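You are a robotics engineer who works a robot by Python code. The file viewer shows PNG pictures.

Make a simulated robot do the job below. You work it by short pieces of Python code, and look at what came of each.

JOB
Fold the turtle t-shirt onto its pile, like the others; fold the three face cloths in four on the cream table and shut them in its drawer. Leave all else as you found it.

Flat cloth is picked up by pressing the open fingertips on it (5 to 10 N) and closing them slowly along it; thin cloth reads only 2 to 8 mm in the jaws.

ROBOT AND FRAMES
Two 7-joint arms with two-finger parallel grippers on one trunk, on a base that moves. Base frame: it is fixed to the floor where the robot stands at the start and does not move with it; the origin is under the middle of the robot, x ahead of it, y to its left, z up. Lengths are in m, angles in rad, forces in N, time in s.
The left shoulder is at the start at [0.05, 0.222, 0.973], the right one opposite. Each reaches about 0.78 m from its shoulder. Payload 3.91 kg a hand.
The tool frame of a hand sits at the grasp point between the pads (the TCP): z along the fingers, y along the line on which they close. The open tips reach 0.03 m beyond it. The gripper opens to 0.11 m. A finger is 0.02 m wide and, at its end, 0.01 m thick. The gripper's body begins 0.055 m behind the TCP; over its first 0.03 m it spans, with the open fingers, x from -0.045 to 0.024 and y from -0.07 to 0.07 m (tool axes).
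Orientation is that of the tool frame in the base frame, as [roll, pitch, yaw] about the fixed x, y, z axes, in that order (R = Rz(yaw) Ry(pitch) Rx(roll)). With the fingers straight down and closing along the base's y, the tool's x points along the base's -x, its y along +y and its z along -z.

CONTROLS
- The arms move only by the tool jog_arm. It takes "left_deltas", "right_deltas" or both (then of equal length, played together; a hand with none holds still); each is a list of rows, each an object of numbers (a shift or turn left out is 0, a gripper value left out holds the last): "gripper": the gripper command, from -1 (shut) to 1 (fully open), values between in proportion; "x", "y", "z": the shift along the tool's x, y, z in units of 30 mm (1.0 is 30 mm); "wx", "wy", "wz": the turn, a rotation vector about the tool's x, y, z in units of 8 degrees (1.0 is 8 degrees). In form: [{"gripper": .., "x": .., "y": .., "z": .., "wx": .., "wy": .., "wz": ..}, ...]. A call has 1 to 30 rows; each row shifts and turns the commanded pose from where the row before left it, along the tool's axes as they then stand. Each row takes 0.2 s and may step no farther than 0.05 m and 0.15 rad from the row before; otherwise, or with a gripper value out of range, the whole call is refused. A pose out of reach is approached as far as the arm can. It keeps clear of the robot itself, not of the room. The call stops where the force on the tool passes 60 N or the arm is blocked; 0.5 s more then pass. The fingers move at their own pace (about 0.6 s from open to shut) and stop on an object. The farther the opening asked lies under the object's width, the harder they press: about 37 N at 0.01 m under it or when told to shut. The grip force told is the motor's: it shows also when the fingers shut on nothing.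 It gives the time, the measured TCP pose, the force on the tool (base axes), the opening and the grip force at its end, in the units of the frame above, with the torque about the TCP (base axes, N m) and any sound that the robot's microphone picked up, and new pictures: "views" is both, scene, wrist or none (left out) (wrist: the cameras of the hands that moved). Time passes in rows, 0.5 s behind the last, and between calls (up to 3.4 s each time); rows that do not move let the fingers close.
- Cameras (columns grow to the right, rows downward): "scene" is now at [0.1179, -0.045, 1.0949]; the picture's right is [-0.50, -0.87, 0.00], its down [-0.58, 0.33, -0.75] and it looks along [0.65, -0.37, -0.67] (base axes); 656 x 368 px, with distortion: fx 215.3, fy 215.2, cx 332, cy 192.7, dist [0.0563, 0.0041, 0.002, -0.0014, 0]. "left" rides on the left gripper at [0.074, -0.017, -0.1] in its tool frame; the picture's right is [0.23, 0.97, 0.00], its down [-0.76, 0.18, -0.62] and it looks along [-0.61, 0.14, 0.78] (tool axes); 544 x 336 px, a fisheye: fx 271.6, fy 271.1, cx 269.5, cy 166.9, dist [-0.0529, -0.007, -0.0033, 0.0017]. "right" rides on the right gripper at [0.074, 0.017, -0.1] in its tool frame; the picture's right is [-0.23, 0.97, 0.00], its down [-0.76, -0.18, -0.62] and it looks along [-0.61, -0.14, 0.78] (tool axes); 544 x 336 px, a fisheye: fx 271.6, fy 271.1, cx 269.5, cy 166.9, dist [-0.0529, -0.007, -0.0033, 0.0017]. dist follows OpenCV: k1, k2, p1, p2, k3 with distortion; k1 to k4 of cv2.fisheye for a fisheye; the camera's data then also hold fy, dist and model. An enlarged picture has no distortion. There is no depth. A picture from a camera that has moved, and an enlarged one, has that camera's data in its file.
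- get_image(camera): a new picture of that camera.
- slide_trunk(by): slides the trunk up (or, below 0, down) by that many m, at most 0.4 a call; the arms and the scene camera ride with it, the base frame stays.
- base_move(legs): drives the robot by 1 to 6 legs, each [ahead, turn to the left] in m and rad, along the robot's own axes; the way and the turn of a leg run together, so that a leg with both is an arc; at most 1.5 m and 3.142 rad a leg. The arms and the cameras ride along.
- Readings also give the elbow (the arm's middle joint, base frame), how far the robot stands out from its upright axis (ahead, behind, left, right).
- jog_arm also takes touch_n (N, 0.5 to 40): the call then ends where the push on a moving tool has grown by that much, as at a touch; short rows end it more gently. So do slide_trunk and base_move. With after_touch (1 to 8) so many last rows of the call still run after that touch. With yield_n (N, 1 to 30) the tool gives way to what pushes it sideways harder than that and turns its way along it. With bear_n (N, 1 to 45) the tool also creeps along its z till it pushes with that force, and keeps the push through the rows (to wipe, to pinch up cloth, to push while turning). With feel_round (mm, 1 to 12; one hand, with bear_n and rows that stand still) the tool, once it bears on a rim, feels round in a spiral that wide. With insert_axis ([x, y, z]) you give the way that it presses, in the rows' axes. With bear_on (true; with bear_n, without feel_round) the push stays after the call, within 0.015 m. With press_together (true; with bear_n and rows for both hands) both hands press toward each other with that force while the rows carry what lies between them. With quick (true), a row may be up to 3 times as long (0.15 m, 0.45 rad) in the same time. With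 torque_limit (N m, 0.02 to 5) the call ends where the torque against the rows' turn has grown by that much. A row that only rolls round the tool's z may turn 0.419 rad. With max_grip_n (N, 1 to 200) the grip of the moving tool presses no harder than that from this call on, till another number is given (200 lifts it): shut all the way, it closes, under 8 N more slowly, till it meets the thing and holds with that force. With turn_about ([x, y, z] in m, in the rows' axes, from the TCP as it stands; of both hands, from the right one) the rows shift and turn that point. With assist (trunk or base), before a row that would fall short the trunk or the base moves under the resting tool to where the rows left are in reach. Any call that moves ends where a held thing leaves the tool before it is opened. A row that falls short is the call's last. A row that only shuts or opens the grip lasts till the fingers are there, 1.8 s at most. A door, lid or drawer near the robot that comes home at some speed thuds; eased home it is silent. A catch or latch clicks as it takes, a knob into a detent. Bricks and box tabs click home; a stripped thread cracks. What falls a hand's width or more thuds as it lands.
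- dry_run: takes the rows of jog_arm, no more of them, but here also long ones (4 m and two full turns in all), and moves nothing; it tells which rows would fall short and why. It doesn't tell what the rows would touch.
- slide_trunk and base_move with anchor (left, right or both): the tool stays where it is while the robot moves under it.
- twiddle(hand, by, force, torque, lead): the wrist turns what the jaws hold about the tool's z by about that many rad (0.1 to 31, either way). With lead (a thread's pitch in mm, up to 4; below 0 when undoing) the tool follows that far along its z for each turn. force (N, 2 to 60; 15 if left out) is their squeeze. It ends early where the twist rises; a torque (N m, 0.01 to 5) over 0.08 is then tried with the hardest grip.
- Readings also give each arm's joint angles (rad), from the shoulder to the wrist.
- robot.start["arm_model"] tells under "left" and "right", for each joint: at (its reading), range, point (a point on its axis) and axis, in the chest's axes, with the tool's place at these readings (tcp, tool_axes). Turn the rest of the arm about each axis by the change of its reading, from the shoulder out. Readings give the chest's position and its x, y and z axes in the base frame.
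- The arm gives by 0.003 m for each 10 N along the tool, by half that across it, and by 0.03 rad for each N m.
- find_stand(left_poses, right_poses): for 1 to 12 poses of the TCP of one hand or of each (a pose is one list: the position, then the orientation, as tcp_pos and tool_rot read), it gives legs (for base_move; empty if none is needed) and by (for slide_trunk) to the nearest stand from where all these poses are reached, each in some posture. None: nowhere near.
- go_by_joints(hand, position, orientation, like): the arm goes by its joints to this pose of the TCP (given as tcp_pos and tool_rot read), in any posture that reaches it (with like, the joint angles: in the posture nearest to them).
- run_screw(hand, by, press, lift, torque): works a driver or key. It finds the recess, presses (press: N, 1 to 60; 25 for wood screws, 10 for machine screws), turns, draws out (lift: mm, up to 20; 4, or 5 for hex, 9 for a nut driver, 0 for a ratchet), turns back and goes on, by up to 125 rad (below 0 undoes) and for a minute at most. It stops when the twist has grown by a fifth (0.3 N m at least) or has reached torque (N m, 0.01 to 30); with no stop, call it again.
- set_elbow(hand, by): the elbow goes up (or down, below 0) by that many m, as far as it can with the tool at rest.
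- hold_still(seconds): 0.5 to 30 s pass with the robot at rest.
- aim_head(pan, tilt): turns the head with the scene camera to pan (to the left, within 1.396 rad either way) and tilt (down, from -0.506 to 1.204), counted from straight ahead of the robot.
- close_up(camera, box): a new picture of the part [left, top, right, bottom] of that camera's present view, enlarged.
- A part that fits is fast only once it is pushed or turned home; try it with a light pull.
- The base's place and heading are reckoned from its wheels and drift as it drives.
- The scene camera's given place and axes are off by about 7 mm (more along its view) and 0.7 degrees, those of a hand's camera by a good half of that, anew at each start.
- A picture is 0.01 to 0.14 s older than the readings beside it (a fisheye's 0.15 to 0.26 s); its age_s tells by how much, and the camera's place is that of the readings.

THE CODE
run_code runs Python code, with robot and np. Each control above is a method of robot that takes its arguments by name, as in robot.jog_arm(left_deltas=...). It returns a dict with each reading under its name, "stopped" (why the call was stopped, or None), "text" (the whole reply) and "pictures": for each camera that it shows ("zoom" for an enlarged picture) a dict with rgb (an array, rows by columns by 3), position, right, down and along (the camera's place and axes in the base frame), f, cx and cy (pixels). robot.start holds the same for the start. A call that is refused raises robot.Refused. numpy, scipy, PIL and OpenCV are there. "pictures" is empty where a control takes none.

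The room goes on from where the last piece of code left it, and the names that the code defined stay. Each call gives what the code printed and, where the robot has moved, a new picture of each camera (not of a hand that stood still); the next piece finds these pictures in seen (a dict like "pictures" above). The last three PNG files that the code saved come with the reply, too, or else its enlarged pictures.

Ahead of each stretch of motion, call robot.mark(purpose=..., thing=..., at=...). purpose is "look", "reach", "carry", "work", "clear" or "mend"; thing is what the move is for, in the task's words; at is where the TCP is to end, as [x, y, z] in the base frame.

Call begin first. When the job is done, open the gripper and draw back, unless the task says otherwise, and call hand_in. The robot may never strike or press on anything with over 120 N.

Request:
begin()

```text
The code runs in /workdir/runs/start0.
t: 0.0
left_tcp_pos: [0.4032, 0.0018, 0.9571]
left_tool_rot: [-3.136, -0.003, -3.138]
left_force: [0.0, 0.0, 0.0]
left_wrist_torque: [0.0, 0.0, 0.0]
left_width: 0.1099
left_grip_force: 0.0
left_joint angles: [2.04, 0.239, -1.587, 1.524, 2.028, -1.681, 1.311]
left_elbow: [0.312, 0.273, 1.106]
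right_tcp_pos: [0.3111, -0.3468, 0.8791]
right_tool_rot: [-3.14, 0.0, -3.142]
right_force: [0.0, 0.0, 0.0]
right_wrist_torque: [0.0, 0.0, 0.0]
right_width: 0.1099
right_grip_force: 0.1
right_joint angles: [2.557, 1.463, -2.238, 2.187, -1.311, 1.775, -2.426]
right_elbow: [0.087, -0.516, 1.006]
trunk travel left (down, up): [-0.215, 0.267]
robot x, y, heading: [-0.001, -0.0008, -0.003]
stands out: [0.45, 0.29, 0.33, 0.58]
chest position: [-0.0, 0.0, 0.9731]
chest axes: [[1.0, 0.0, 0.0], [0.0, 1.0, 0.0], [0.0, 0.0, 1.0]]
head pan, tilt: [-0.524, 0.728]
at 0 s; pictures: scene, right, left
```

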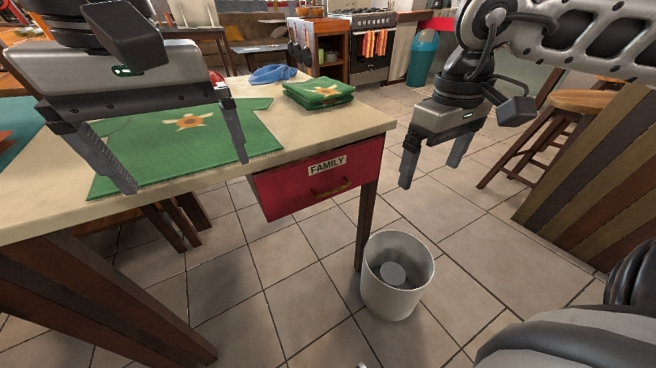

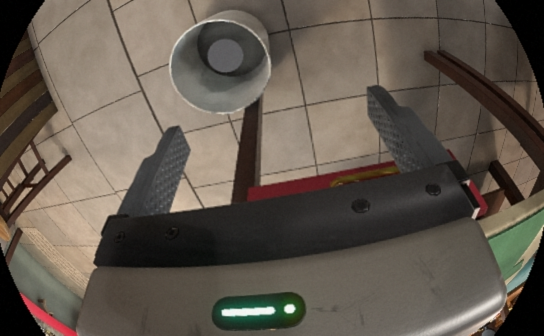

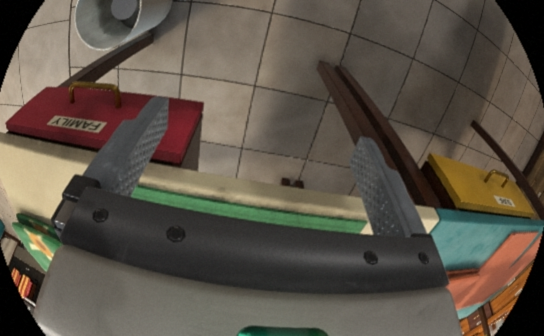

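```python
import json
s=robot.start
for k,v in s.items():
    if k not in('pictures',): print(k, v if k!='text' else '')
for c,p in s['pictures'].items():
    print(c,{k:v for k,v in p.items() if k!='rgb'})
from PIL import Image
Image.fromarray(s['pictures']['scene']['rgb']).resize((1968,1104),Image.LANCZOS).save('s0.png')
```

```text
stopped None
text 
t 0.0
left_tcp_pos [0.4032, 0.0018, 0.9571]
left_tool_rot [-3.136, -0.003, -3.138]
left_force [0.0, 0.0, 0.0]
left_wrist_torque [0.0, 0.0, 0.0]
left_width 0.1099
left_grip_force 0.0
left_joint angles [2.04, 0.239, -1.587, 1.524, 2.028, -1.681, 1.311]
left_elbow [0.312, 0.273, 1.106]
right_tcp_pos [0.3111, -0.3468, 0.8791]
right_tool_rot [-3.14, 0.0, -3.142]
right_force [0.0, 0.0, 0.0]
right_wrist_torque [0.0, 0.0, 0.0]
right_width 0.1099
right_grip_force 0.1
right_joint angles [2.557, 1.463, -2.238, 2.187, -1.311, 1.775, -2.426]
right_elbow [0.087, -0.516, 1.006]
trunk travel left (down, up) [-0.215, 0.267]
robot x, y, heading [-0.001, -0.0008, -0.003]
stands out [0.45, 0.29, 0.33, 0.58]
chest position [-0.0, 0.0, 0.9731]
chest axes [[1.0, 0.0, 0.0], [0.0, 1.0, 0.0], [0.0, 0.0, 1.0]]
head pan, tilt [-0.524, 0.728]
arm_model {'left': {'at': [2.03977, 0.23963, -1.58581, 1.5242, 2.02755, -1.6811, 1.31144], 'range': [[-1.15192, 2.96706], [-0.40143, 2.56563], [-2.56563, 2.56563], [0.03491, 2.51327], [-2.86234, 2.86234], [-2.00713, 2.00713], [-3.00197, 3.00197]], 'point': [[0.05, 0.1578, 0.0], [0.05, 0.2222, 0.0], [0.1274, 0.2434, 0.0392], [0.3123, 0.2734, 0.1325], [0.3532, 0.1907, 0.1517], [0.4038, 0.0028, 0.1741], [0.4037, 0.0025, 0.1191]], 'axis': [[0.0, -1.0, 0.0], [-0.4519, 0.0, 0.8921], [-0.8666, -0.2373, -0.439], [0.4487, 0.0146, -0.8936], [-0.2585, 0.9592, -0.1141], [-0.9657, -0.2597, 0.0045], [0.0033, 0.0051, 1.0]], 'slides':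 [False, False, False, False, False, False, False], 'tcp': [0.4032, 0.0018, -0.0159], 'tool_axes': [[-1.0, -0.0034, 0.0033], [-0.0034, 1.0, -0.0051], [-0.0033, -0.0051, -1.0]]}, 'right': {'at': [2.55656, 1.46328, -2.23681, 2.18672, -1.31127, 1.77552, -2.42601], 'range': [[-1.15192, 2.96706], [-0.40143, 2.56563], [-2.56563, 2.56563], [0.03491, 2.51327], [-2.86234, 2.86234], [-2.00713, 2.00713], [-3.00197, 3.00197]], 'point': [[0.05, -0.1578, 0.0], [0.05, -0.2222, 0.0], [0.0553, -0.311, 0.008], [0.0866, -0.5164, 0.0328], [0.1665, -0.4724, 0.0565], [0.3112, -0.3464, 0.096], [0.3112, -0.3465, 0.041]], 'axis': [[0.0, -1.0, 0.0], [0.8337, 0.0, -0.5522], [0.0592, -0.9942, 0.0894], [-0.3163, 0.0663, 0.9463], [0.7386, 0.6433, 0.2018], [-0.6566, 0.7542, -0.0011], [-0.0004, -0.0018, -1.0]], 'slides': [False, False, False, False, False, False, False], 'tcp': [0.3111, -0.3468, -0.094], 'tool_axes': [[-1.0, -0.0007, 0.0004], [-0.0007, 1.0, -0.0018], [-0.0004, -0.0018, -1.0]]}}
scene {'position': array([ 0.1179, -0.045 ,  1.0949]), 'right': array([-0.5005, -0.8657,  0.    ]), 'down': array([-0.5758,  0.3329, -0.7467]), 'along': array([ 0.6464, -0.3737, -0.6652]), 'f': 215.3, 'cx': 332.0, 'cy': 192.7, 'fy': 215.2, 'dist': array([ 0.0563,  0.0041,  0.002 , -0.0014,  0.    ]), 'model': 'radial', 'age_s': 0.028}
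right {'position': array([ 0.2369, -0.3291,  0.9784]), 'right': array([ 0.2256,  0.9742, -0.0017]), 'down': array([ 0.7621, -0.1755,  0.6232]), 'along': array([ 0.6069, -0.142 , -0.782 ]), 'f': 271.6, 'cx': 269.5, 'cy': 166.9, 'fy': 271.1, 'dist': array([-0.0529, -0.007 , -0.0033,  0.0017]), 'model': 'fisheye', 'age_s': 0.257}
left {'position': array([ 0.33  , -0.0151,  1.0582]), 'right': array([-0.2314,  0.9729, -0.0043]), 'down': array([0.7627, 0.1841, 0.62  ]), 'along': array([ 0.604 ,  0.1401, -0.7847]), 'f': 271.6, 'cx': 269.5, 'cy': 166.9, 'fy': 271.1, 'dist': array([-0.0529, -0.007 , -0.0033,  0.0017]), 'model': 'fisheye', 'age_s': 0.226}
at 0 s; pictures: s0.png
```

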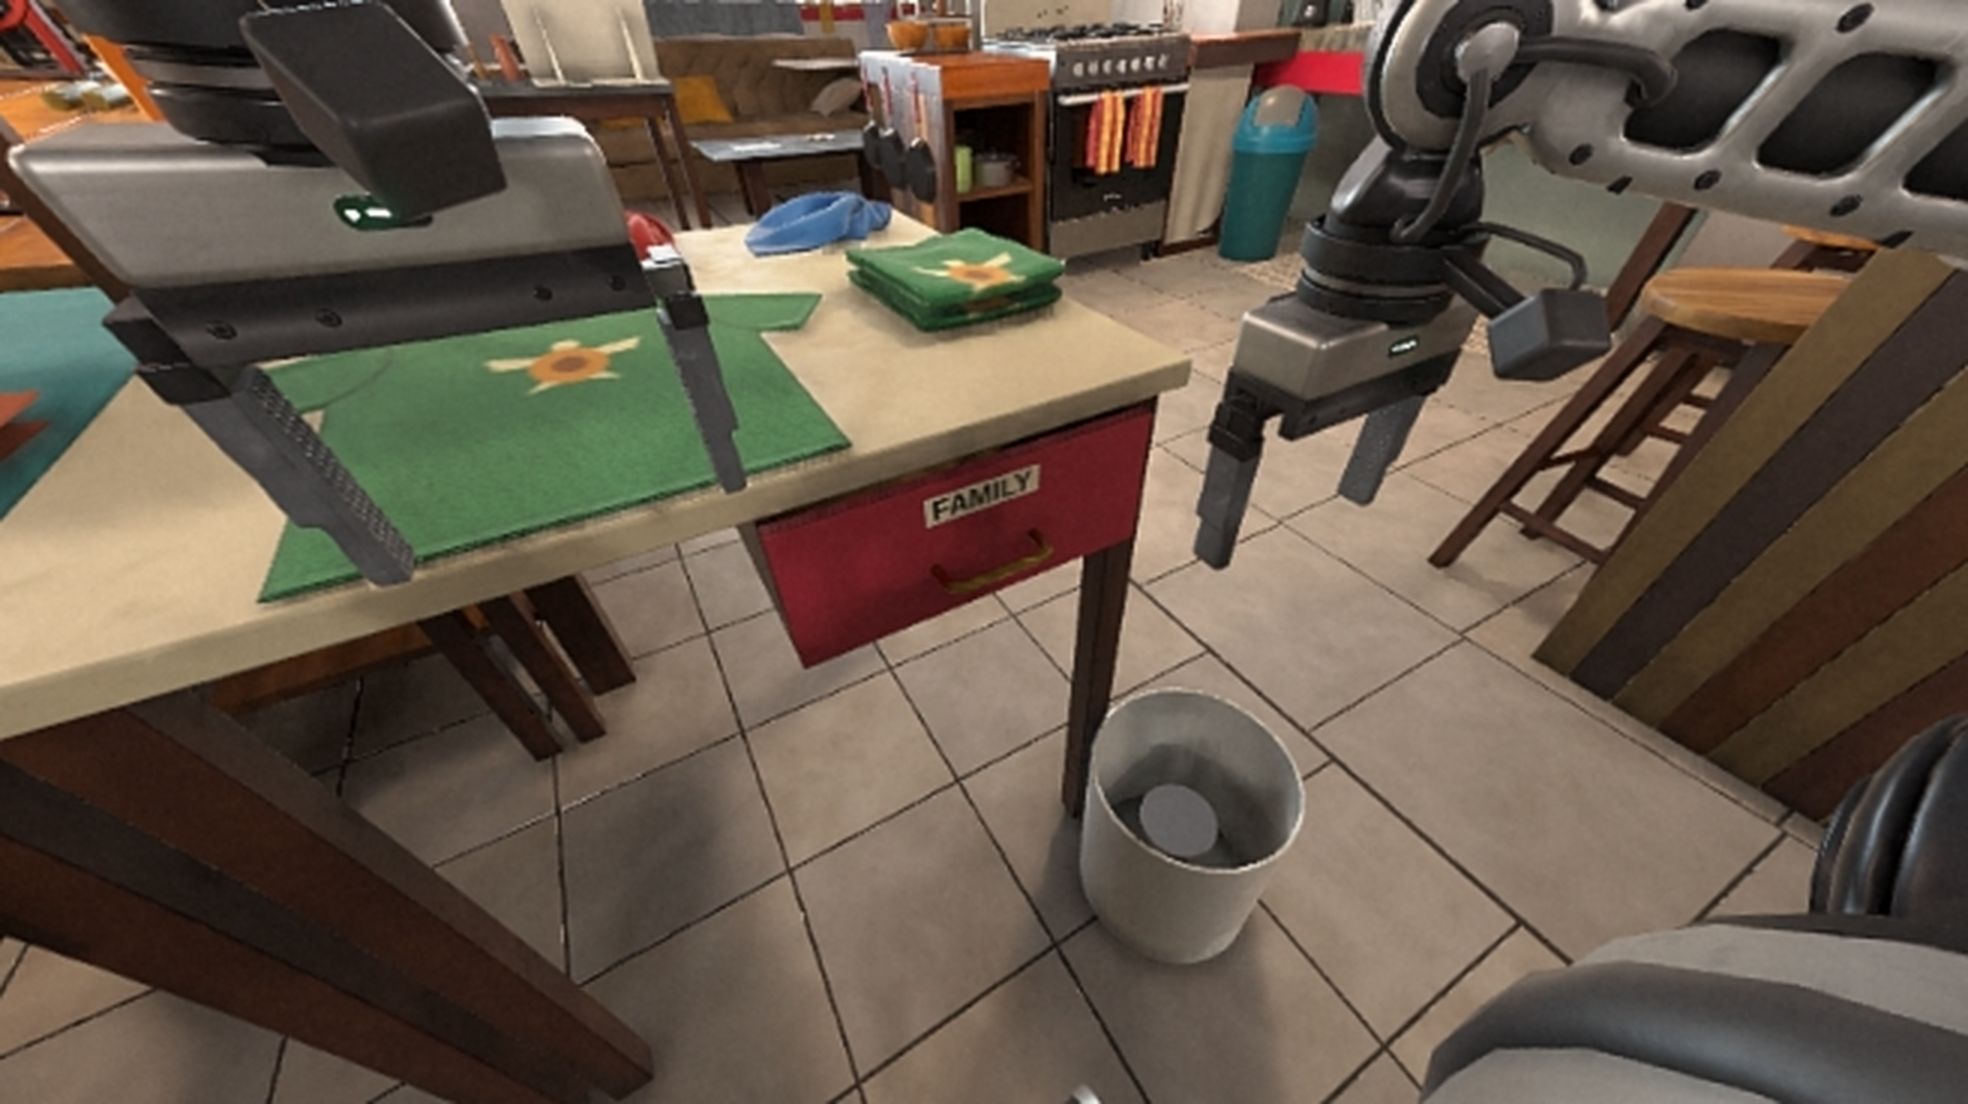

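```python
def save(p,name,k=1):
    im=Image.fromarray(p['rgb'])
    if k!=1: im=im.resize((int(im.width*k),int(im.height*k)),Image.LANCZOS)
    im.save(name)
r=robot.close_up(camera='scene',box=[270,55,370,120]); print(r['text']); save(r['pictures']['zoom'],'a.png'); zp=r['pictures']['zoom']
r=robot.close_up(camera='scene',box=[190,45,310,115]); save(r['pictures']['zoom'],'b.png')
r=robot.close_up(camera='scene',box=[60,80,300,220]); save(r['pictures']['zoom'],'c.png')
print(zp['rgb'].shape,{k:v for k,v in zp.items() if k!='rgb'})
```

```text
5.92 times; it has an f, cx and cy of its own
(373, 656, 3) {'position': array([ 0.1179, -0.045 ,  1.0949]), 'right': array([-0.5005, -0.8657,  0.    ]), 'down': array([-0.5758,  0.3329, -0.7467]), 'along': array([ 0.6464, -0.3737, -0.6652]), 'f': 1273.8, 'cx': 397.2, 'cy': 799.3, 'age_s': 0.028}
at 0 s; pictures: a.png, b.png, c.png
```

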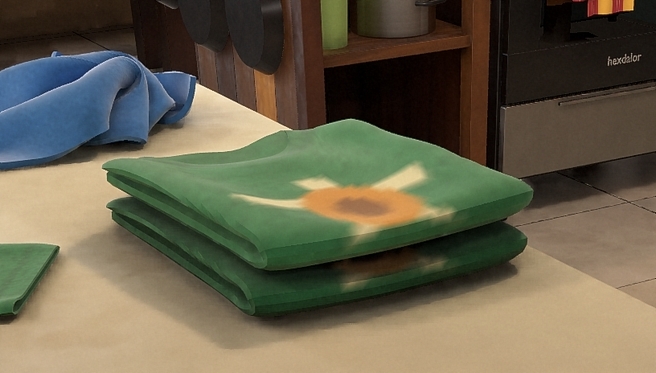

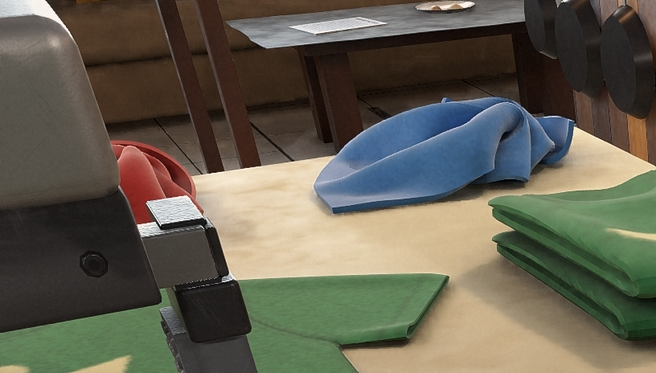

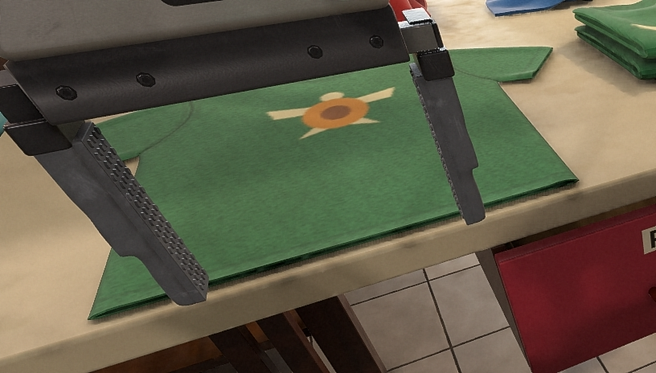

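```python
import cv2
from scipy.spatial.transform import Rotation as Rot
np.set_printoptions(precision=4,suppress=True,linewidth=150)
def camR(p): return np.array([p['right'],p['down'],p['along']],float).T
def Kof(p): return np.array([[p['f'],0,p['cx']],[0,p.get('fy',p['f']),p['cy']],[0,0,1.]])
def ray(p,u,v):
    K=Kof(p); pt=np.array([[[u,v]]],float)
    m=p.get('model')
    if m=='fisheye':
        x=(u-p['cx'])/p['f']; y=(v-p['cy'])/p['fy']; td=np.hypot(x,y); th=td; k=p['dist']
        for i in range(30):
            f=th*(1+k[0]*th**2+k[1]*th**4+k[2]*th**6+k[3]*th**8)-td
            df=1+3*k[0]*th**2+5*k[1]*th**4+7*k[2]*th**6+9*k[3]*th**8
            th-=f/df
        d=np.array([np.sin(th)*x/max(td,1e-9),np.sin(th)*y/max(td,1e-9),np.cos(th)])
    elif m=='radial':
        q=cv2.undistortPointsIter(pt,K,np.array(p['dist'],float),None,None,(cv2.TERM_CRITERIA_COUNT|cv2.TERM_CRITERIA_EPS,100,1e-9))[0,0]; d=np.array([q[0],q[1],1])
    else: d=np.array([(u-p['cx'])/p['f'],(v-p['cy'])/p['f'],1])
    d=camR(p)@d
    return np.array(p['position'],float),d/np.linalg.norm(d)
def onz(p,u,v,z):
    o,d=ray(p,u,v); return o+d*(z-o[2])/d[2]
def onx(p,u,v,x):
    o,d=ray(p,u,v); return o+d*(x-o[0])/d[0]
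def proj(p,P):
    P=np.atleast_2d(np.array(P,float)); c=(P-np.array(p['position']))@camR(p)
    m=p.get('model')
    if m=='fisheye':
        r=np.hypot(c[:,0],c[:,1]); th=np.arctan2(r,c[:,2]); k=p['dist']
        td=th*(1+k[0]*th**2+k[1]*th**4+k[2]*th**6+k[3]*th**8)
        x=td*c[:,0]/np.maximum(r,1e-9); y=td*c[:,1]/np.maximum(r,1e-9)
        x[th>1.6]=1e3
    else:
        zz=np.maximum(c[:,2],1e-6); x=c[:,0]/zz; y=c[:,1]/zz
        if m=='radial':
            k1,k2,p1,p2,k3=p['dist']; r2=x*x+y*y; s=1+k1*r2+k2*r2**2+k3*r2**3
            x,y=x*s+2*p1*x*y+p2*(r2+2*x*x), y*s+p1*(r2+2*y*y)+2*p2*x*y
    return np.stack([x*p['f']+p['cx'],y*p.get('fy',p['f'])+p['cy']],1)
def tri(*obs):
    A=np.zeros((3,3));b=np.zeros(3);rs=[]
    for p,u,v in obs:
        o,d=ray(p,u,v); M=np.eye(3)-np.outer(d,d); A+=M;b+=M@o;rs.append((o,M))
    X=np.linalg.solve(A,b); return X,[round(float(np.linalg.norm(M@(X-o))),4) for o,M in rs]
S0=robot.start['pictures']
print('drawer TL',tri((S0['scene'],253,175),(S0['left'],181,163)))
print('drawer BL',tri((S0['scene'],268,222),(S0['left'],203,102)))
print('drawer BR',tri((S0['scene'],378,179),(S0['left'],46,87)))
print('leg',onz(S0['scene'],358,271,0), onz(S0['scene'],214,364,0))
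for z in (0.7,0.75,0.8): print(z,onz(S0['scene'],396,120,z),onz(S0['scene'],0,229,z),onz(S0['scene'],283,148,z),onz(S0['scene'],86,200,z),onz(S0['scene'],298,69,z))
save(S0['left'],'a.png',3)
```

```text
drawer TL (array([ 0.5613, -0.0851,  0.7872]), [0.0038, 0.0038])
drawer BL (array([ 0.5388, -0.0861,  0.6439]), [0.0022, 0.0022])
drawer BR (array([ 0.557 , -0.4867,  0.6244]), [0.0002, 0.0002])
leg [ 0.5621 -0.4641  0.    ] [0.539  0.2458 0.    ]
0.7 [ 0.7763 -0.7497  0.7   ] [0.7534 0.3929 0.7   ] [ 0.7973 -0.2357  0.7   ] [0.7856 0.2753 0.7   ] [ 1.8227 -0.7404  0.7   ]
0.75 [ 0.6929 -0.6605  0.75  ] [0.6729 0.3375 0.75  ] [ 0.7113 -0.2116  0.75  ] [0.7011 0.2347 0.75  ] [ 1.6068 -0.6523  0.75  ]
0.8 [ 0.6096 -0.5713  0.8   ] [0.5925 0.282  0.8   ] [ 0.6253 -0.1874  0.8   ] [0.6165 0.1942 0.8   ] [ 1.391  -0.5643  0.8   ]
at 0 s; pictures: a.png
```

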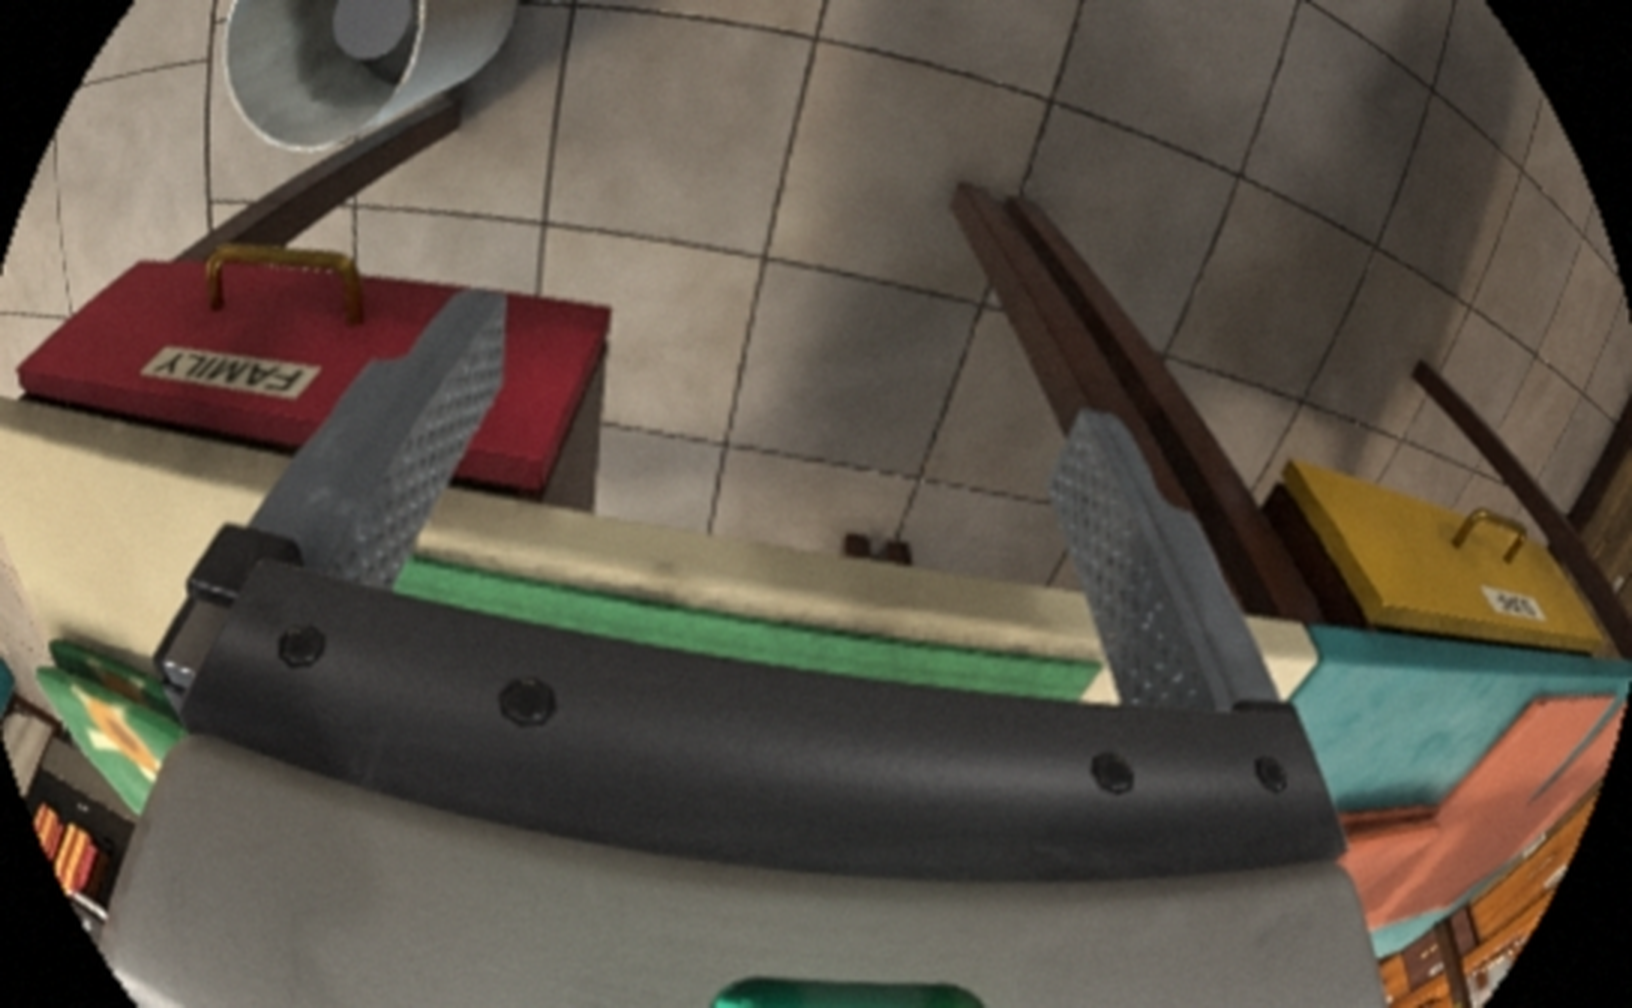

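```python
from scipy.spatial.transform import Slerp
ST=dict(robot.start)
def upd(r):
    global ST
    for k,v in r.items():
        if k not in('pictures',): ST[k]=v
    return r
def RR(e): return Rot.from_euler('xyz',e).as_matrix()
def EU(R): return Rot.from_matrix(R).as_euler('xyz')
def pose(h): return np.array(ST[h+'_tcp_pos'],float),RR(ST[h+'_tool_rot'])
RD=np.diag([-1.,1,-1])
def Rz(a): return Rot.from_euler('z',a,degrees=True).as_matrix()
def Ry(a): return Rot.from_euler('y',a,degrees=True).as_matrix()
def Rx(a): return Rot.from_euler('x',a,degrees=True).as_matrix()
def ori(yaw=0,tilt=0,side=0):
    # tilt>0: fingers lean ahead (along the yawed x); side>0: fingers lean to the yawed +y
    return Rz(yaw)@Rx(side)@Ry(-tilt)@RD
GR={'left':1.0,'right':1.0}
def gw(w): return float(np.clip(w/0.11*2-1,-1,1))
def rows_from(p0,R0,seq):
    rows=[]
    for p,R,g in seq:
        d=R0.T@(p-p0)/0.03; w=Rot.from_matrix(R0.T@R).as_rotvec()/np.radians(8)
        row=dict(x=float(d[0]),y=float(d[1]),z=float(d[2]),wx=float(w[0]),wy=float(w[1]),wz=float(w[2]))
        if g is not None: row['gripper']=float(g)
        rows.append(row); p0,R0=p,R
    return rows
def nseg(p0,R0,p,R,v,w):
    return max(1,int(np.ceil(max(np.linalg.norm(p-p0)/v,Rot.from_matrix(R0.T@R).magnitude()/w)-1e-6)))
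def plan(way,v=0.04,w=0.13,start=None):
    # way: {hand:[(pos,R or None,grip or None),...]} same number of waypoints for each hand
    hs=list(way); cur={h:(start[h] if start else pose(h)) for h in hs}; st=dict(cur); seq={h:[] for h in hs}
    for i in range(len(way[hs[0]])):
        T={}
        for h in hs:
            wp=way[h][i]; p=cur[h][0] if wp[0] is None else np.array(wp[0],float); R=cur[h][1] if len(wp)<2 or wp[1] is None else wp[1]
            T[h]=(p,R,wp[2] if len(wp)>2 else None)
        vv=v[i] if isinstance(v,(list,tuple)) else v
        n=max(nseg(*cur[h],T[h][0],T[h][1],vv,w) for h in hs)
        for h in hs:
            p0,R0=cur[h]; p,R,g=T[h]; rv=Rot.from_matrix(R0.T@R).as_rotvec()
            for k in range(1,n+1):
                seq[h].append((p0+(p-p0)*k/n,R0@Rot.from_rotvec(rv*k/n).as_matrix(),g))
            cur[h]=(p,R)
    return {h:rows_from(*st[h],seq[h]) for h in hs},seq
def brief(r=None):
    r=r or ST
    s='t=%.1f stop=%s base=%s trunk=%s'%(r['t'],r.get('stopped'),r.get('robot x, y, heading'),r.get('chest position'))
    for h in('left','right'):
        s+='\n %s p=%s rot=%s F=%s w=%.4f gf=%.1f elbow=%s'%(h,r[h+'_tcp_pos'],r[h+'_tool_rot'],r[h+'_force'],r[h+'_width'],r[h+'_grip_force'],r[h+'_elbow'])
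    print(s)
def extra(r):
    for l in r['text'].split('\n'):
        if not any(l.startswith(k) for k in('t:','left_','right_','trunk travel','robot x','stands out','chest ','head pan')): print('  >',l)
def go(way,v=0.04,w=0.13,views='none',quiet=False,**kw):
    rows,seq=plan(way,v,w); n=len(next(iter(rows.values())))
    for i in range(0,n,30):
        a={h+'_deltas':rows[h][i:i+30] for h in rows}
        if views!='none' and i+30>=n: a['views']=views
        r=upd(robot.jog_arm(**a,**kw)); extra(r)
        if r['stopped']: break
    if not quiet: brief(r)
    return r
def dry(way,v=0.04,w=0.13):
    rows,seq=plan(way,v,w)
    r=robot.dry_run(**{h+'_deltas':rows[h][:30] for h in rows}); print(len(next(iter(rows.values()))),r['text']); return r
robot.mark(purpose='look',thing='the cream table with the t-shirt and face cloths',at=[0.33,0.36,1.13])
r=go({'left':[([0.32,0.35,0.89],ori(0),None)]})
r=upd(robot.slide_trunk(by=0.25)); brief(r)
r=upd(robot.aim_head(pan=0.0,tilt=0.6)); P1=r['pictures']['scene']; save(P1,'a.png',3); print(r['text'])
```

```text
> left joints allow a turn about the tool's z of: [3.665, -2.269]
t=2.6 stop=None base=[-0.001, -0.0008, -0.003] trunk=[0.0, -0.0, 0.974]
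 left p=[0.3197, 0.3504, 0.8901] rot=[3.14, -0.002, -3.14] F=[-0.3, 1.3, 1.1] w=0.1099 gf=0.1 elbow=[0.099, 0.516, 0.995]
 right p=[0.3111, -0.3468, 0.8791] rot=[-3.14, 0.0, -3.142] F=[0.5, -0.3, 0.3] w=0.1099 gf=0.1 elbow=[0.086, -0.517, 1.006]
t=6.5 stop=None base=[-0.001, -0.0008, -0.003] trunk=[-0.0, 0.0, 1.2241]
 left p=[0.3197, 0.3504, 1.1387] rot=[3.14, -0.002, -3.14] F=[0.7, 2.1, 0.6] w=0.1099 gf=0.0 elbow=[0.099, 0.516, 1.245]
 right p=[0.3111, -0.3468, 1.128] rot=[-3.14, -0.002, -3.14] F=[-3.5, 2.9, -0.3] w=0.1099 gf=0.1 elbow=[0.086, -0.517, 1.256]
t: 7.9
left_tcp_pos: [0.3199, 0.3504, 1.1394]
left_tool_rot: [3.14, -0.002, -3.14]
left_force: [1.0, 2.1, 0.6]
left_wrist_torque: [-0.43, 0.09, 0.05]
left_width: 0.1099
left_grip_force: 0.0
left_joint angles: [1.995, 1.457, -1.627, 2.138, 1.813, -1.854, 0.716]
left_elbow: [0.099, 0.516, 1.245]
right_tcp_pos: [0.3112, -0.3468, 1.1288]
right_tool_rot: [-3.14, 0.0, -3.142]
right_force: [-3.4, 2.9, -0.4]
right_wrist_torque: [-0.38, -0.51, 0.07]
right_width: 0.1099
right_grip_force: 0.1
right_joint angles: [2.559, 1.464, -2.243, 2.189, -1.314, 1.772, -2.426]
right_elbow: [0.086, -0.516, 1.257]
trunk travel left (down, up): [-0.465, 0.017]
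robot x, y, heading: [-0.001, -0.0008, -0.003]
stands out: [0.37, 0.29, 0.58, 0.58]
chest position: [-0.0, 0.0, 1.2239]
chest axes: [[1.0, 0.0, 0.0], [0.0, 1.0, 0.0], [0.0, 0.0, 1.0]]
head pan, tilt: [0.0, 0.6]
at 8 s; pictures: scene, right, left, a.png
```

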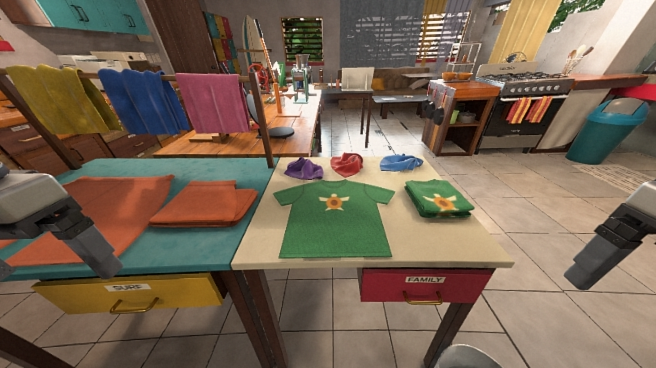

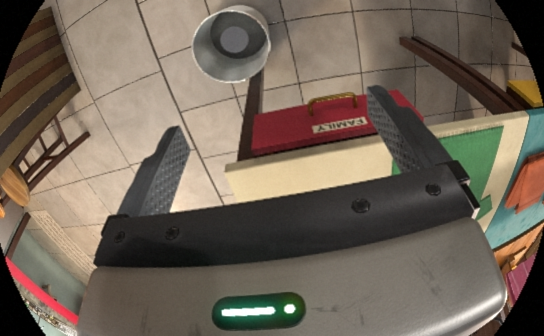

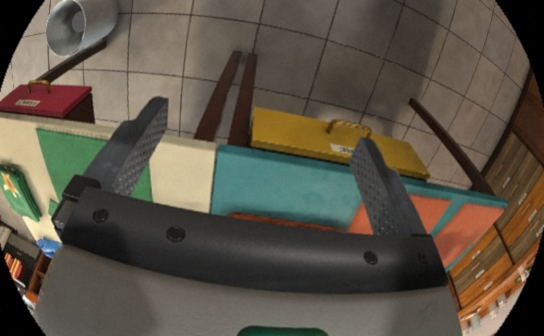

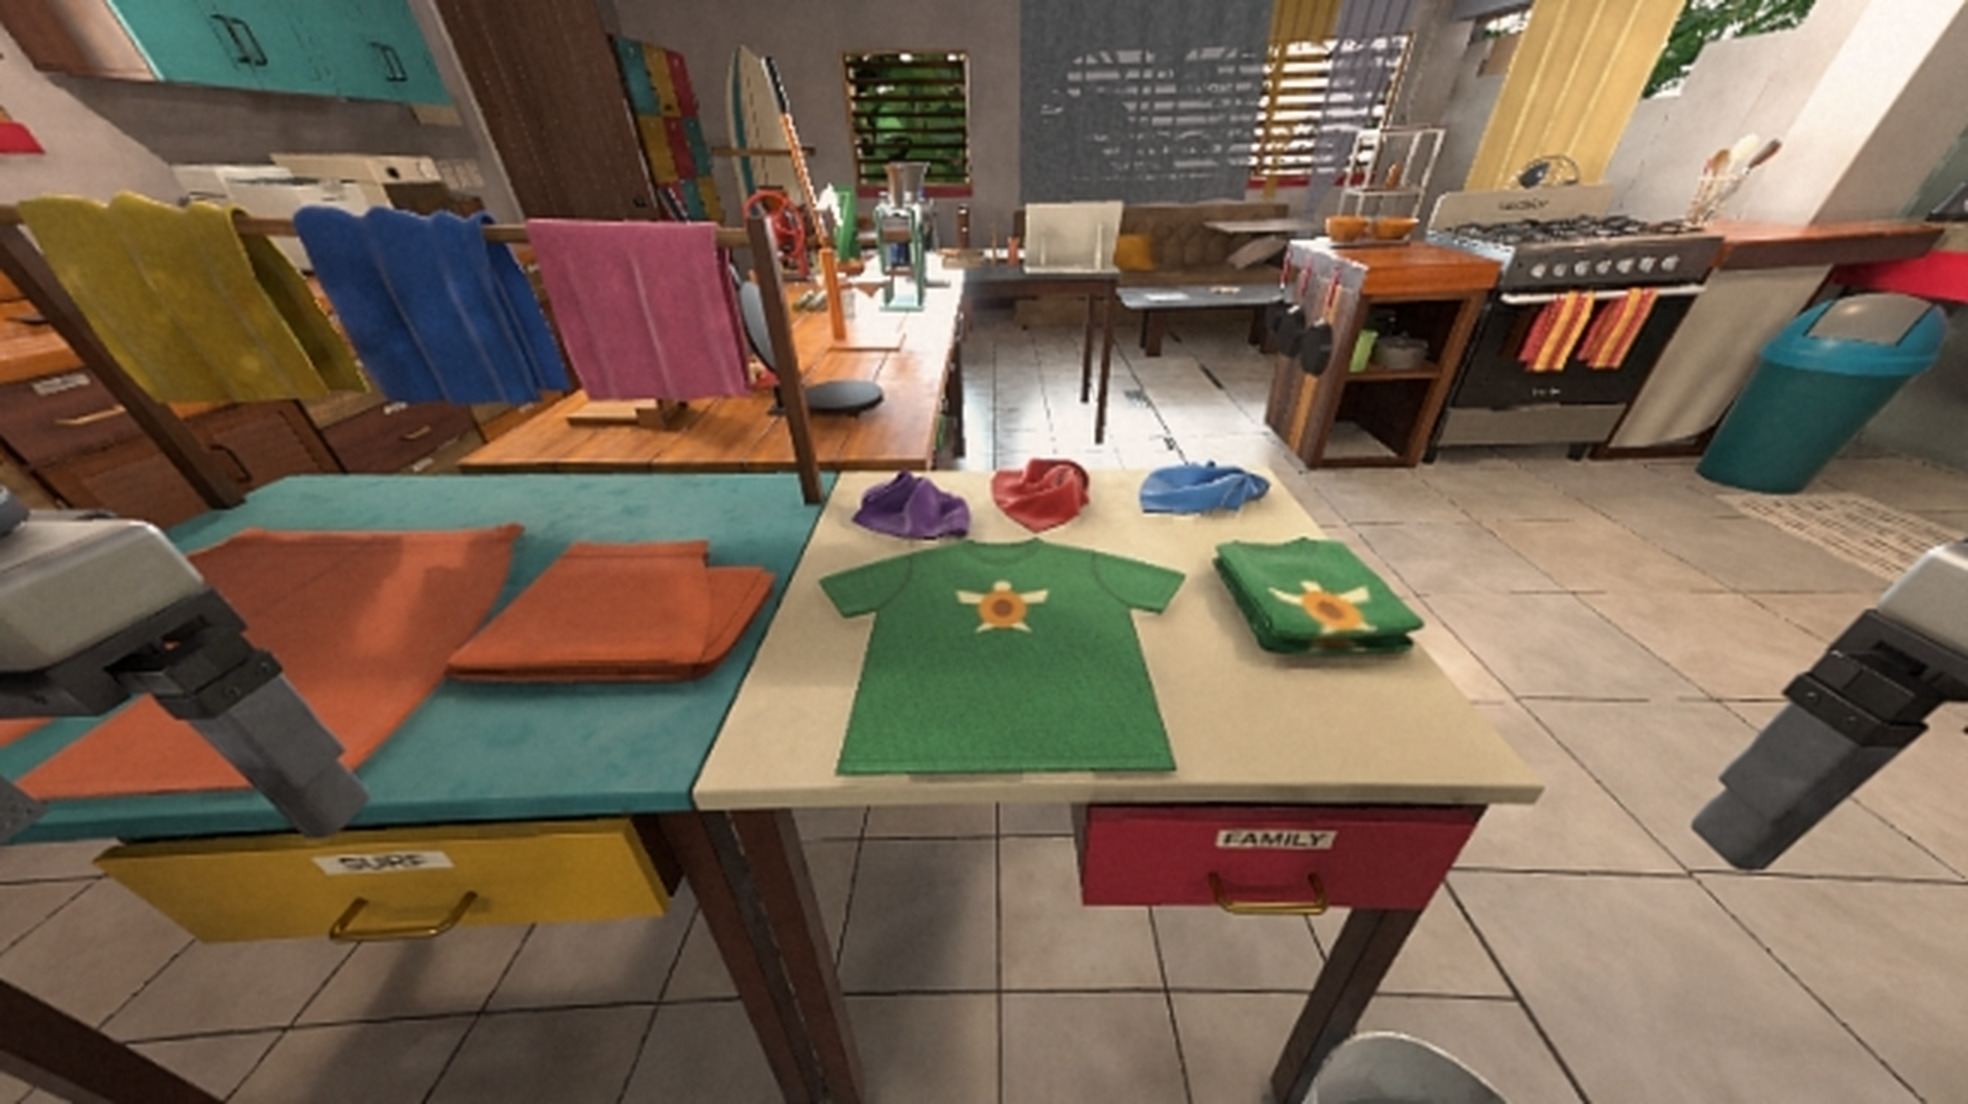

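```python
for nm,a,b in [('tableFR',(1188/3-.33,359/3-.33),(1542/3-.33,786/3-.33)),('hemR',(851/3-.33,443/3-.33),(1176/3-.33,768/3-.33)),('hemL',(259/3-.33,599/3-.33),(836/3-.33,772/3-.33)),('sleeveR',(822/3-.33,295/3-.33),(1186/3-.33,575/3-.33)),('turtle',(568/3-.33,364/3-.33),(1002/3-.33,607/3-.33)),('pileturtle',(975/3-.33,273/3-.33),(1329/3-.33,609/3-.33)),('drBL',(806/3-.33,667/3-.33),(1084/3-.33,903/3-.33))]:
    print(nm,tri((S0['scene'],*a),(P1,*b)))
def zoom(box,name=None,cam='scene'):
    p=robot.close_up(camera=cam,box=list(box))['pictures']['zoom']
    if name: save(p,name,2)
    return p
Z1=zoom([390,170,490,226],'a.png'); Z2=zoom([275,140,435,190],'b.png'); Z3=zoom([262,170,412,270],'c.png')
```

```text
tableFR (array([ 0.5542, -0.515 ,  0.8349]), [0.0034, 0.0034])
hemR (array([ 0.5627, -0.1743,  0.8382]), [0.0033, 0.0033])
hemL (array([0.5559, 0.1608, 0.8385]), [0.0033, 0.0033])
sleeveR (array([ 0.9128, -0.2703,  0.8324]), [0.0035, 0.0035])
turtle (array([ 0.8305, -0.0027,  0.8349]), [0.0044, 0.0044])
pileturtle (array([ 0.781 , -0.4055,  0.8717]), [0.0041, 0.0041])
drBL (array([ 0.5291, -0.092 ,  0.656 ]), [0.0041, 0.0041])
at 8 s; pictures: a.png, b.png, c.png
```

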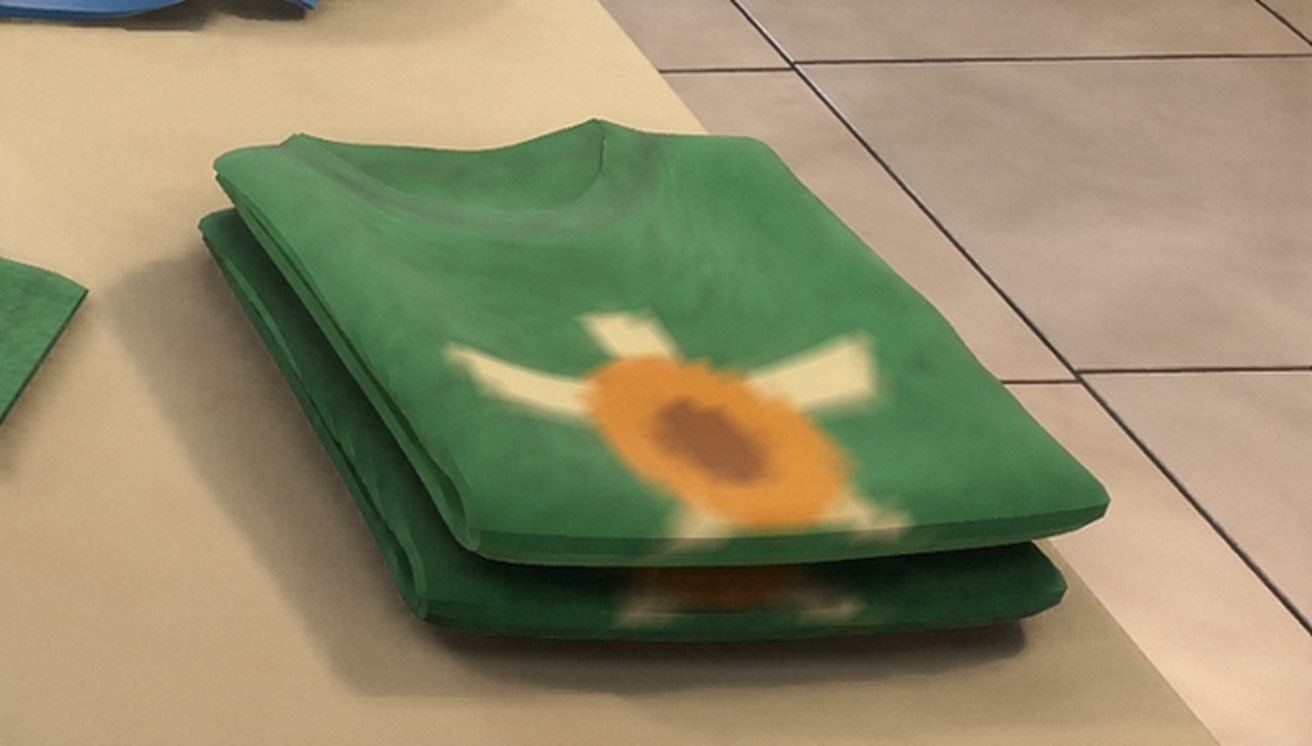

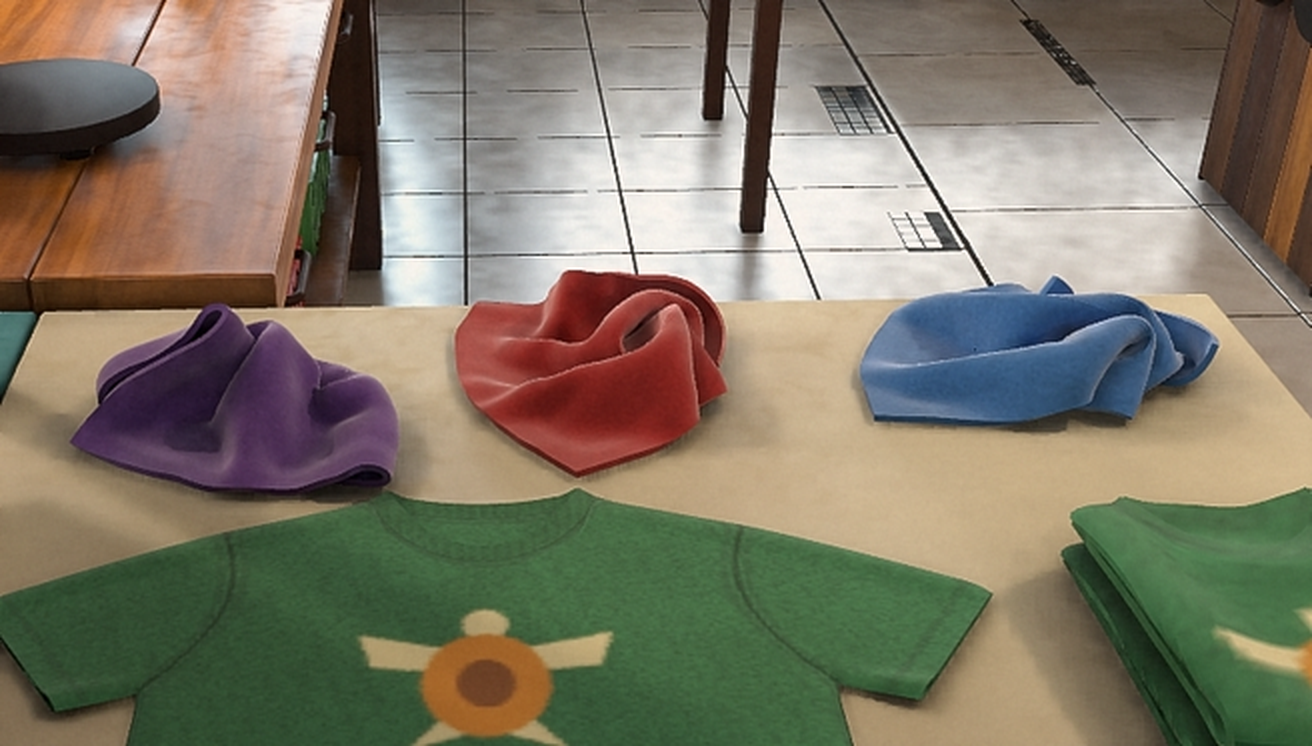

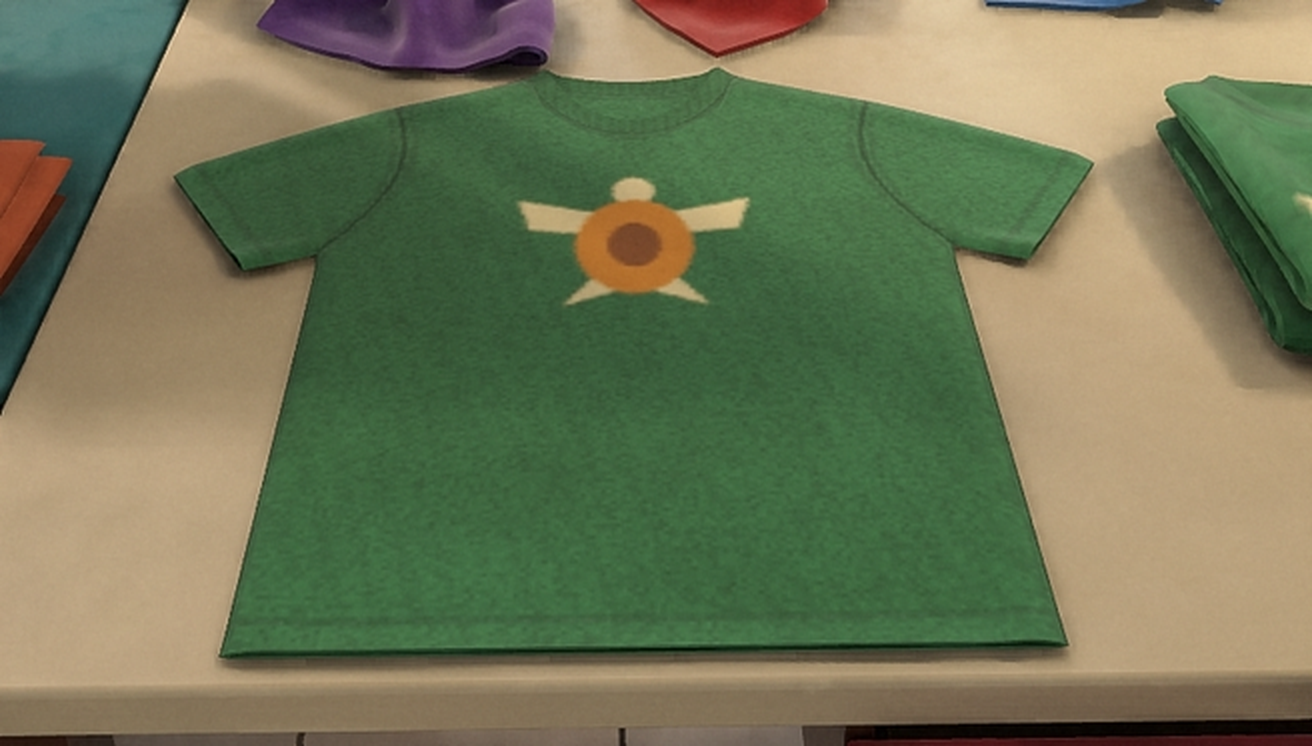

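```python
from PIL import ImageDraw
ZT=0.832
def rectify(p,x0,x1,y0,y1,z,res=0.001):
    xs=np.arange(x1,x0,-res); ys=np.arange(y1,y0,-res); X,Y=np.meshgrid(xs,ys,indexing='ij')
    uv=proj(p,np.stack([X.ravel(),Y.ravel(),np.full(X.size,z)],1)).astype(np.float32)
    mu=uv[:,0].reshape(X.shape); mv=uv[:,1].reshape(X.shape); h,w=p['rgb'].shape[:2]
    return cv2.remap(p['rgb'],mu,mv,cv2.INTER_CUBIC),(mu>=0)&(mu<=w-1)&(mv>=0)&(mv<=h-1)
def grid(img,x1,y1,res,step=0.05,marks=()):
    im=Image.fromarray(img).convert('RGB'); d=ImageDraw.Draw(im,'RGBA'); H,W=img.shape[:2]
    for x in np.arange(np.ceil((x1-H*res)/step)*step,x1,step):
        r=(x1-x)/res; d.line([(0,r),(W,r)],fill=(255,255,255,60)); d.text((2,r-11),'%.2f'%x,fill=(255,255,0,255))
    for y in np.arange(np.ceil((y1-W*res)/step)*step,y1,step):
        c=(y1-y)/res; d.line([(c,0),(c,H)],fill=(255,255,255,60)); d.text((c+2,2),'%.2f'%y,fill=(255,255,0,255))
    for m in marks:
        c=(y1-m[1])/res; r=(x1-m[0])/res; d.ellipse([c-4,r-4,c+4,r+4],outline=(255,0,255,255),width=2)
    return im
def top(x0,x1,y0,y1,z=None,name='top.png',res=None,step=0.05,marks=(),tiles=True):
    z=ZT+0.002 if z is None else z
    res=res or max((x1-x0)/1000,(y1-y0)/1300)
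    p=robot.get_image(camera='scene')['pictures']['scene']
    img,_=rectify(p,x0,x1,y0,y1,z,res)
    if tiles:
        uv=proj(p,[[x,y,z] for x in np.linspace(x0,x1,5) for y in np.linspace(y0,y1,5)])
        u0,v0=np.maximum(uv.min(0),0); u1,v1=np.minimum(uv.max(0),[655,367])
        nu=int(np.ceil((u1-u0)/150)); nv=int(np.ceil((v1-v0)/84))
        for i in range(nu):
            for j in range(nv):
                b=[max(0,u0+(u1-u0)*i/nu-4),max(0,v0+(v1-v0)*j/nv-4),min(656,u0+(u1-u0)*(i+1)/nu+4),min(368,v0+(v1-v0)*(j+1)/nv+4)]
                try: q=zoom([int(t) for t in b])
                except robot.Refused as e: continue
                a,m=rectify(q,x0,x1,y0,y1,z,res); img[m]=a[m]
    grid(img,x1,y1,res,step,marks).save(name)
    global TOP
    TOP=dict(img=img,x1=x1,y1=y1,res=res,z=z,p=p)
    print('top: x=%.4f-row*%.6f, y=%.4f-col*%.6f'%(x1,res,y1,res))
    return TOP
T0=top(0.5,1.3,-0.6,0.35)
```

```text
top: x=1.3000-row*0.000800, y=0.3500-col*0.000800
at 8 s; pictures: top.png
```

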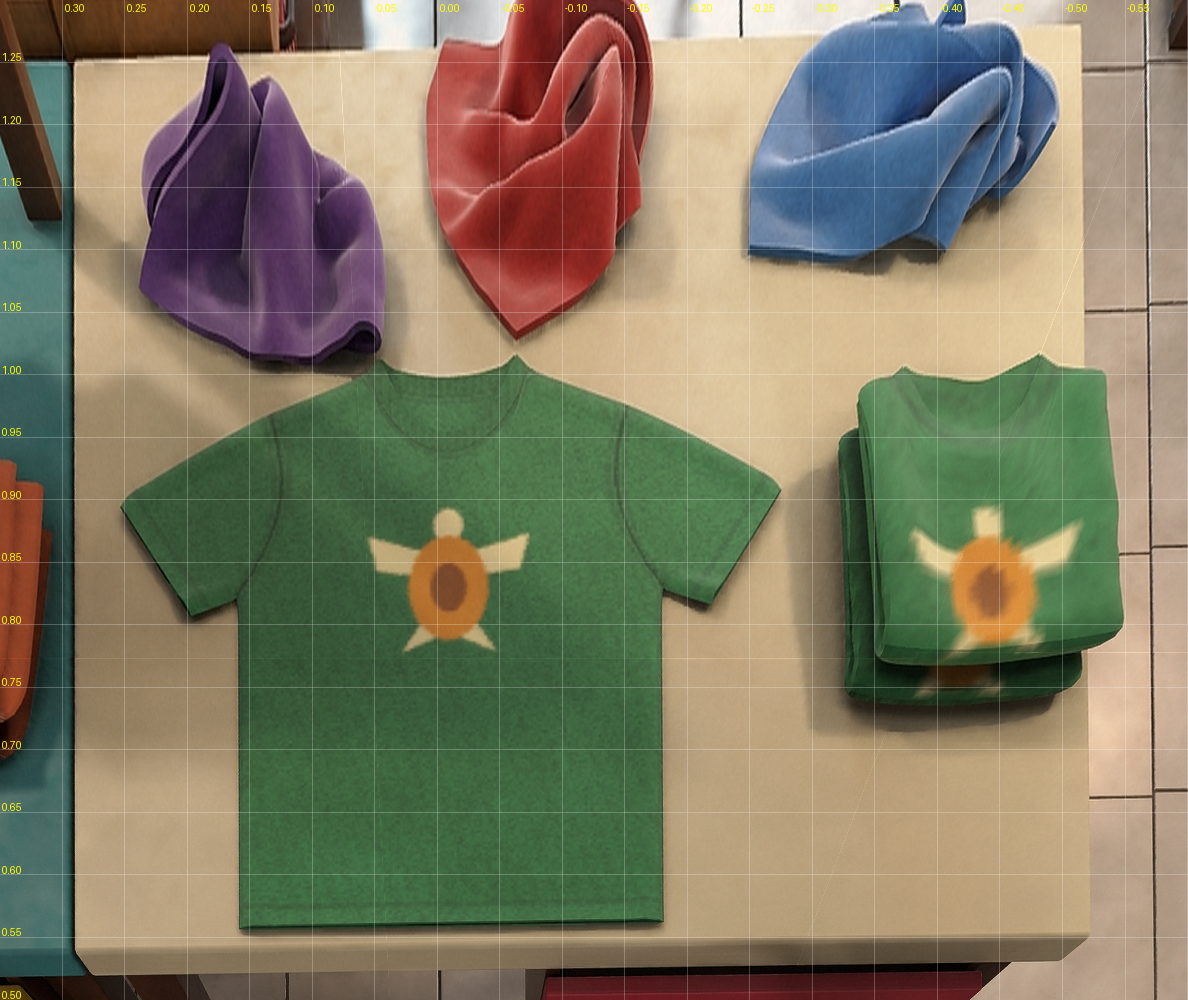

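```python
robot.mark(purpose='look',thing='room for the base under the cream table',at=[0.32,0.35,1.14])
r=upd(robot.aim_head(pan=0.0,tilt=1.05)); P2=r['pictures']['scene']; save(P2,'a.png',3); print({k:v for k,v in P2.items() if k!='rgb'})
for pl in ([1.06,0.15,0.88,*EU(ori(0,50))],[1.12,-0.05,0.88,*EU(ori(0,50))],[0.97,0.1,0.86,*EU(ori(0,0))]):
    print(robot.find_stand(left_poses=[[float(t) for t in pl]])['text'])
```

```text
{'position': array([ 0.1105, -0.    ,  1.3196]), 'right': array([-0.0002, -1.    ,  0.    ]), 'down': array([-0.8681,  0.0002, -0.4964]), 'along': array([ 0.4964, -0.0001, -0.8681]), 'f': 215.3, 'cx': 332.0, 'cy': 192.7, 'fy': 215.2, 'dist': array([ 0.0563,  0.0041,  0.002 , -0.0014,  0.    ]), 'model': 'radial', 'age_s': 0.033}
legs: [[0.3, 0.0], [0.0, -0.524]]
by: -0.2
legs: [[0.3, 0.0], [0.0, -1.047]]
by: -0.2
legs: [[0.3, 0.0], [0.0, -1.047]]
by: -0.1
at 9 s; pictures: scene, a.png
```

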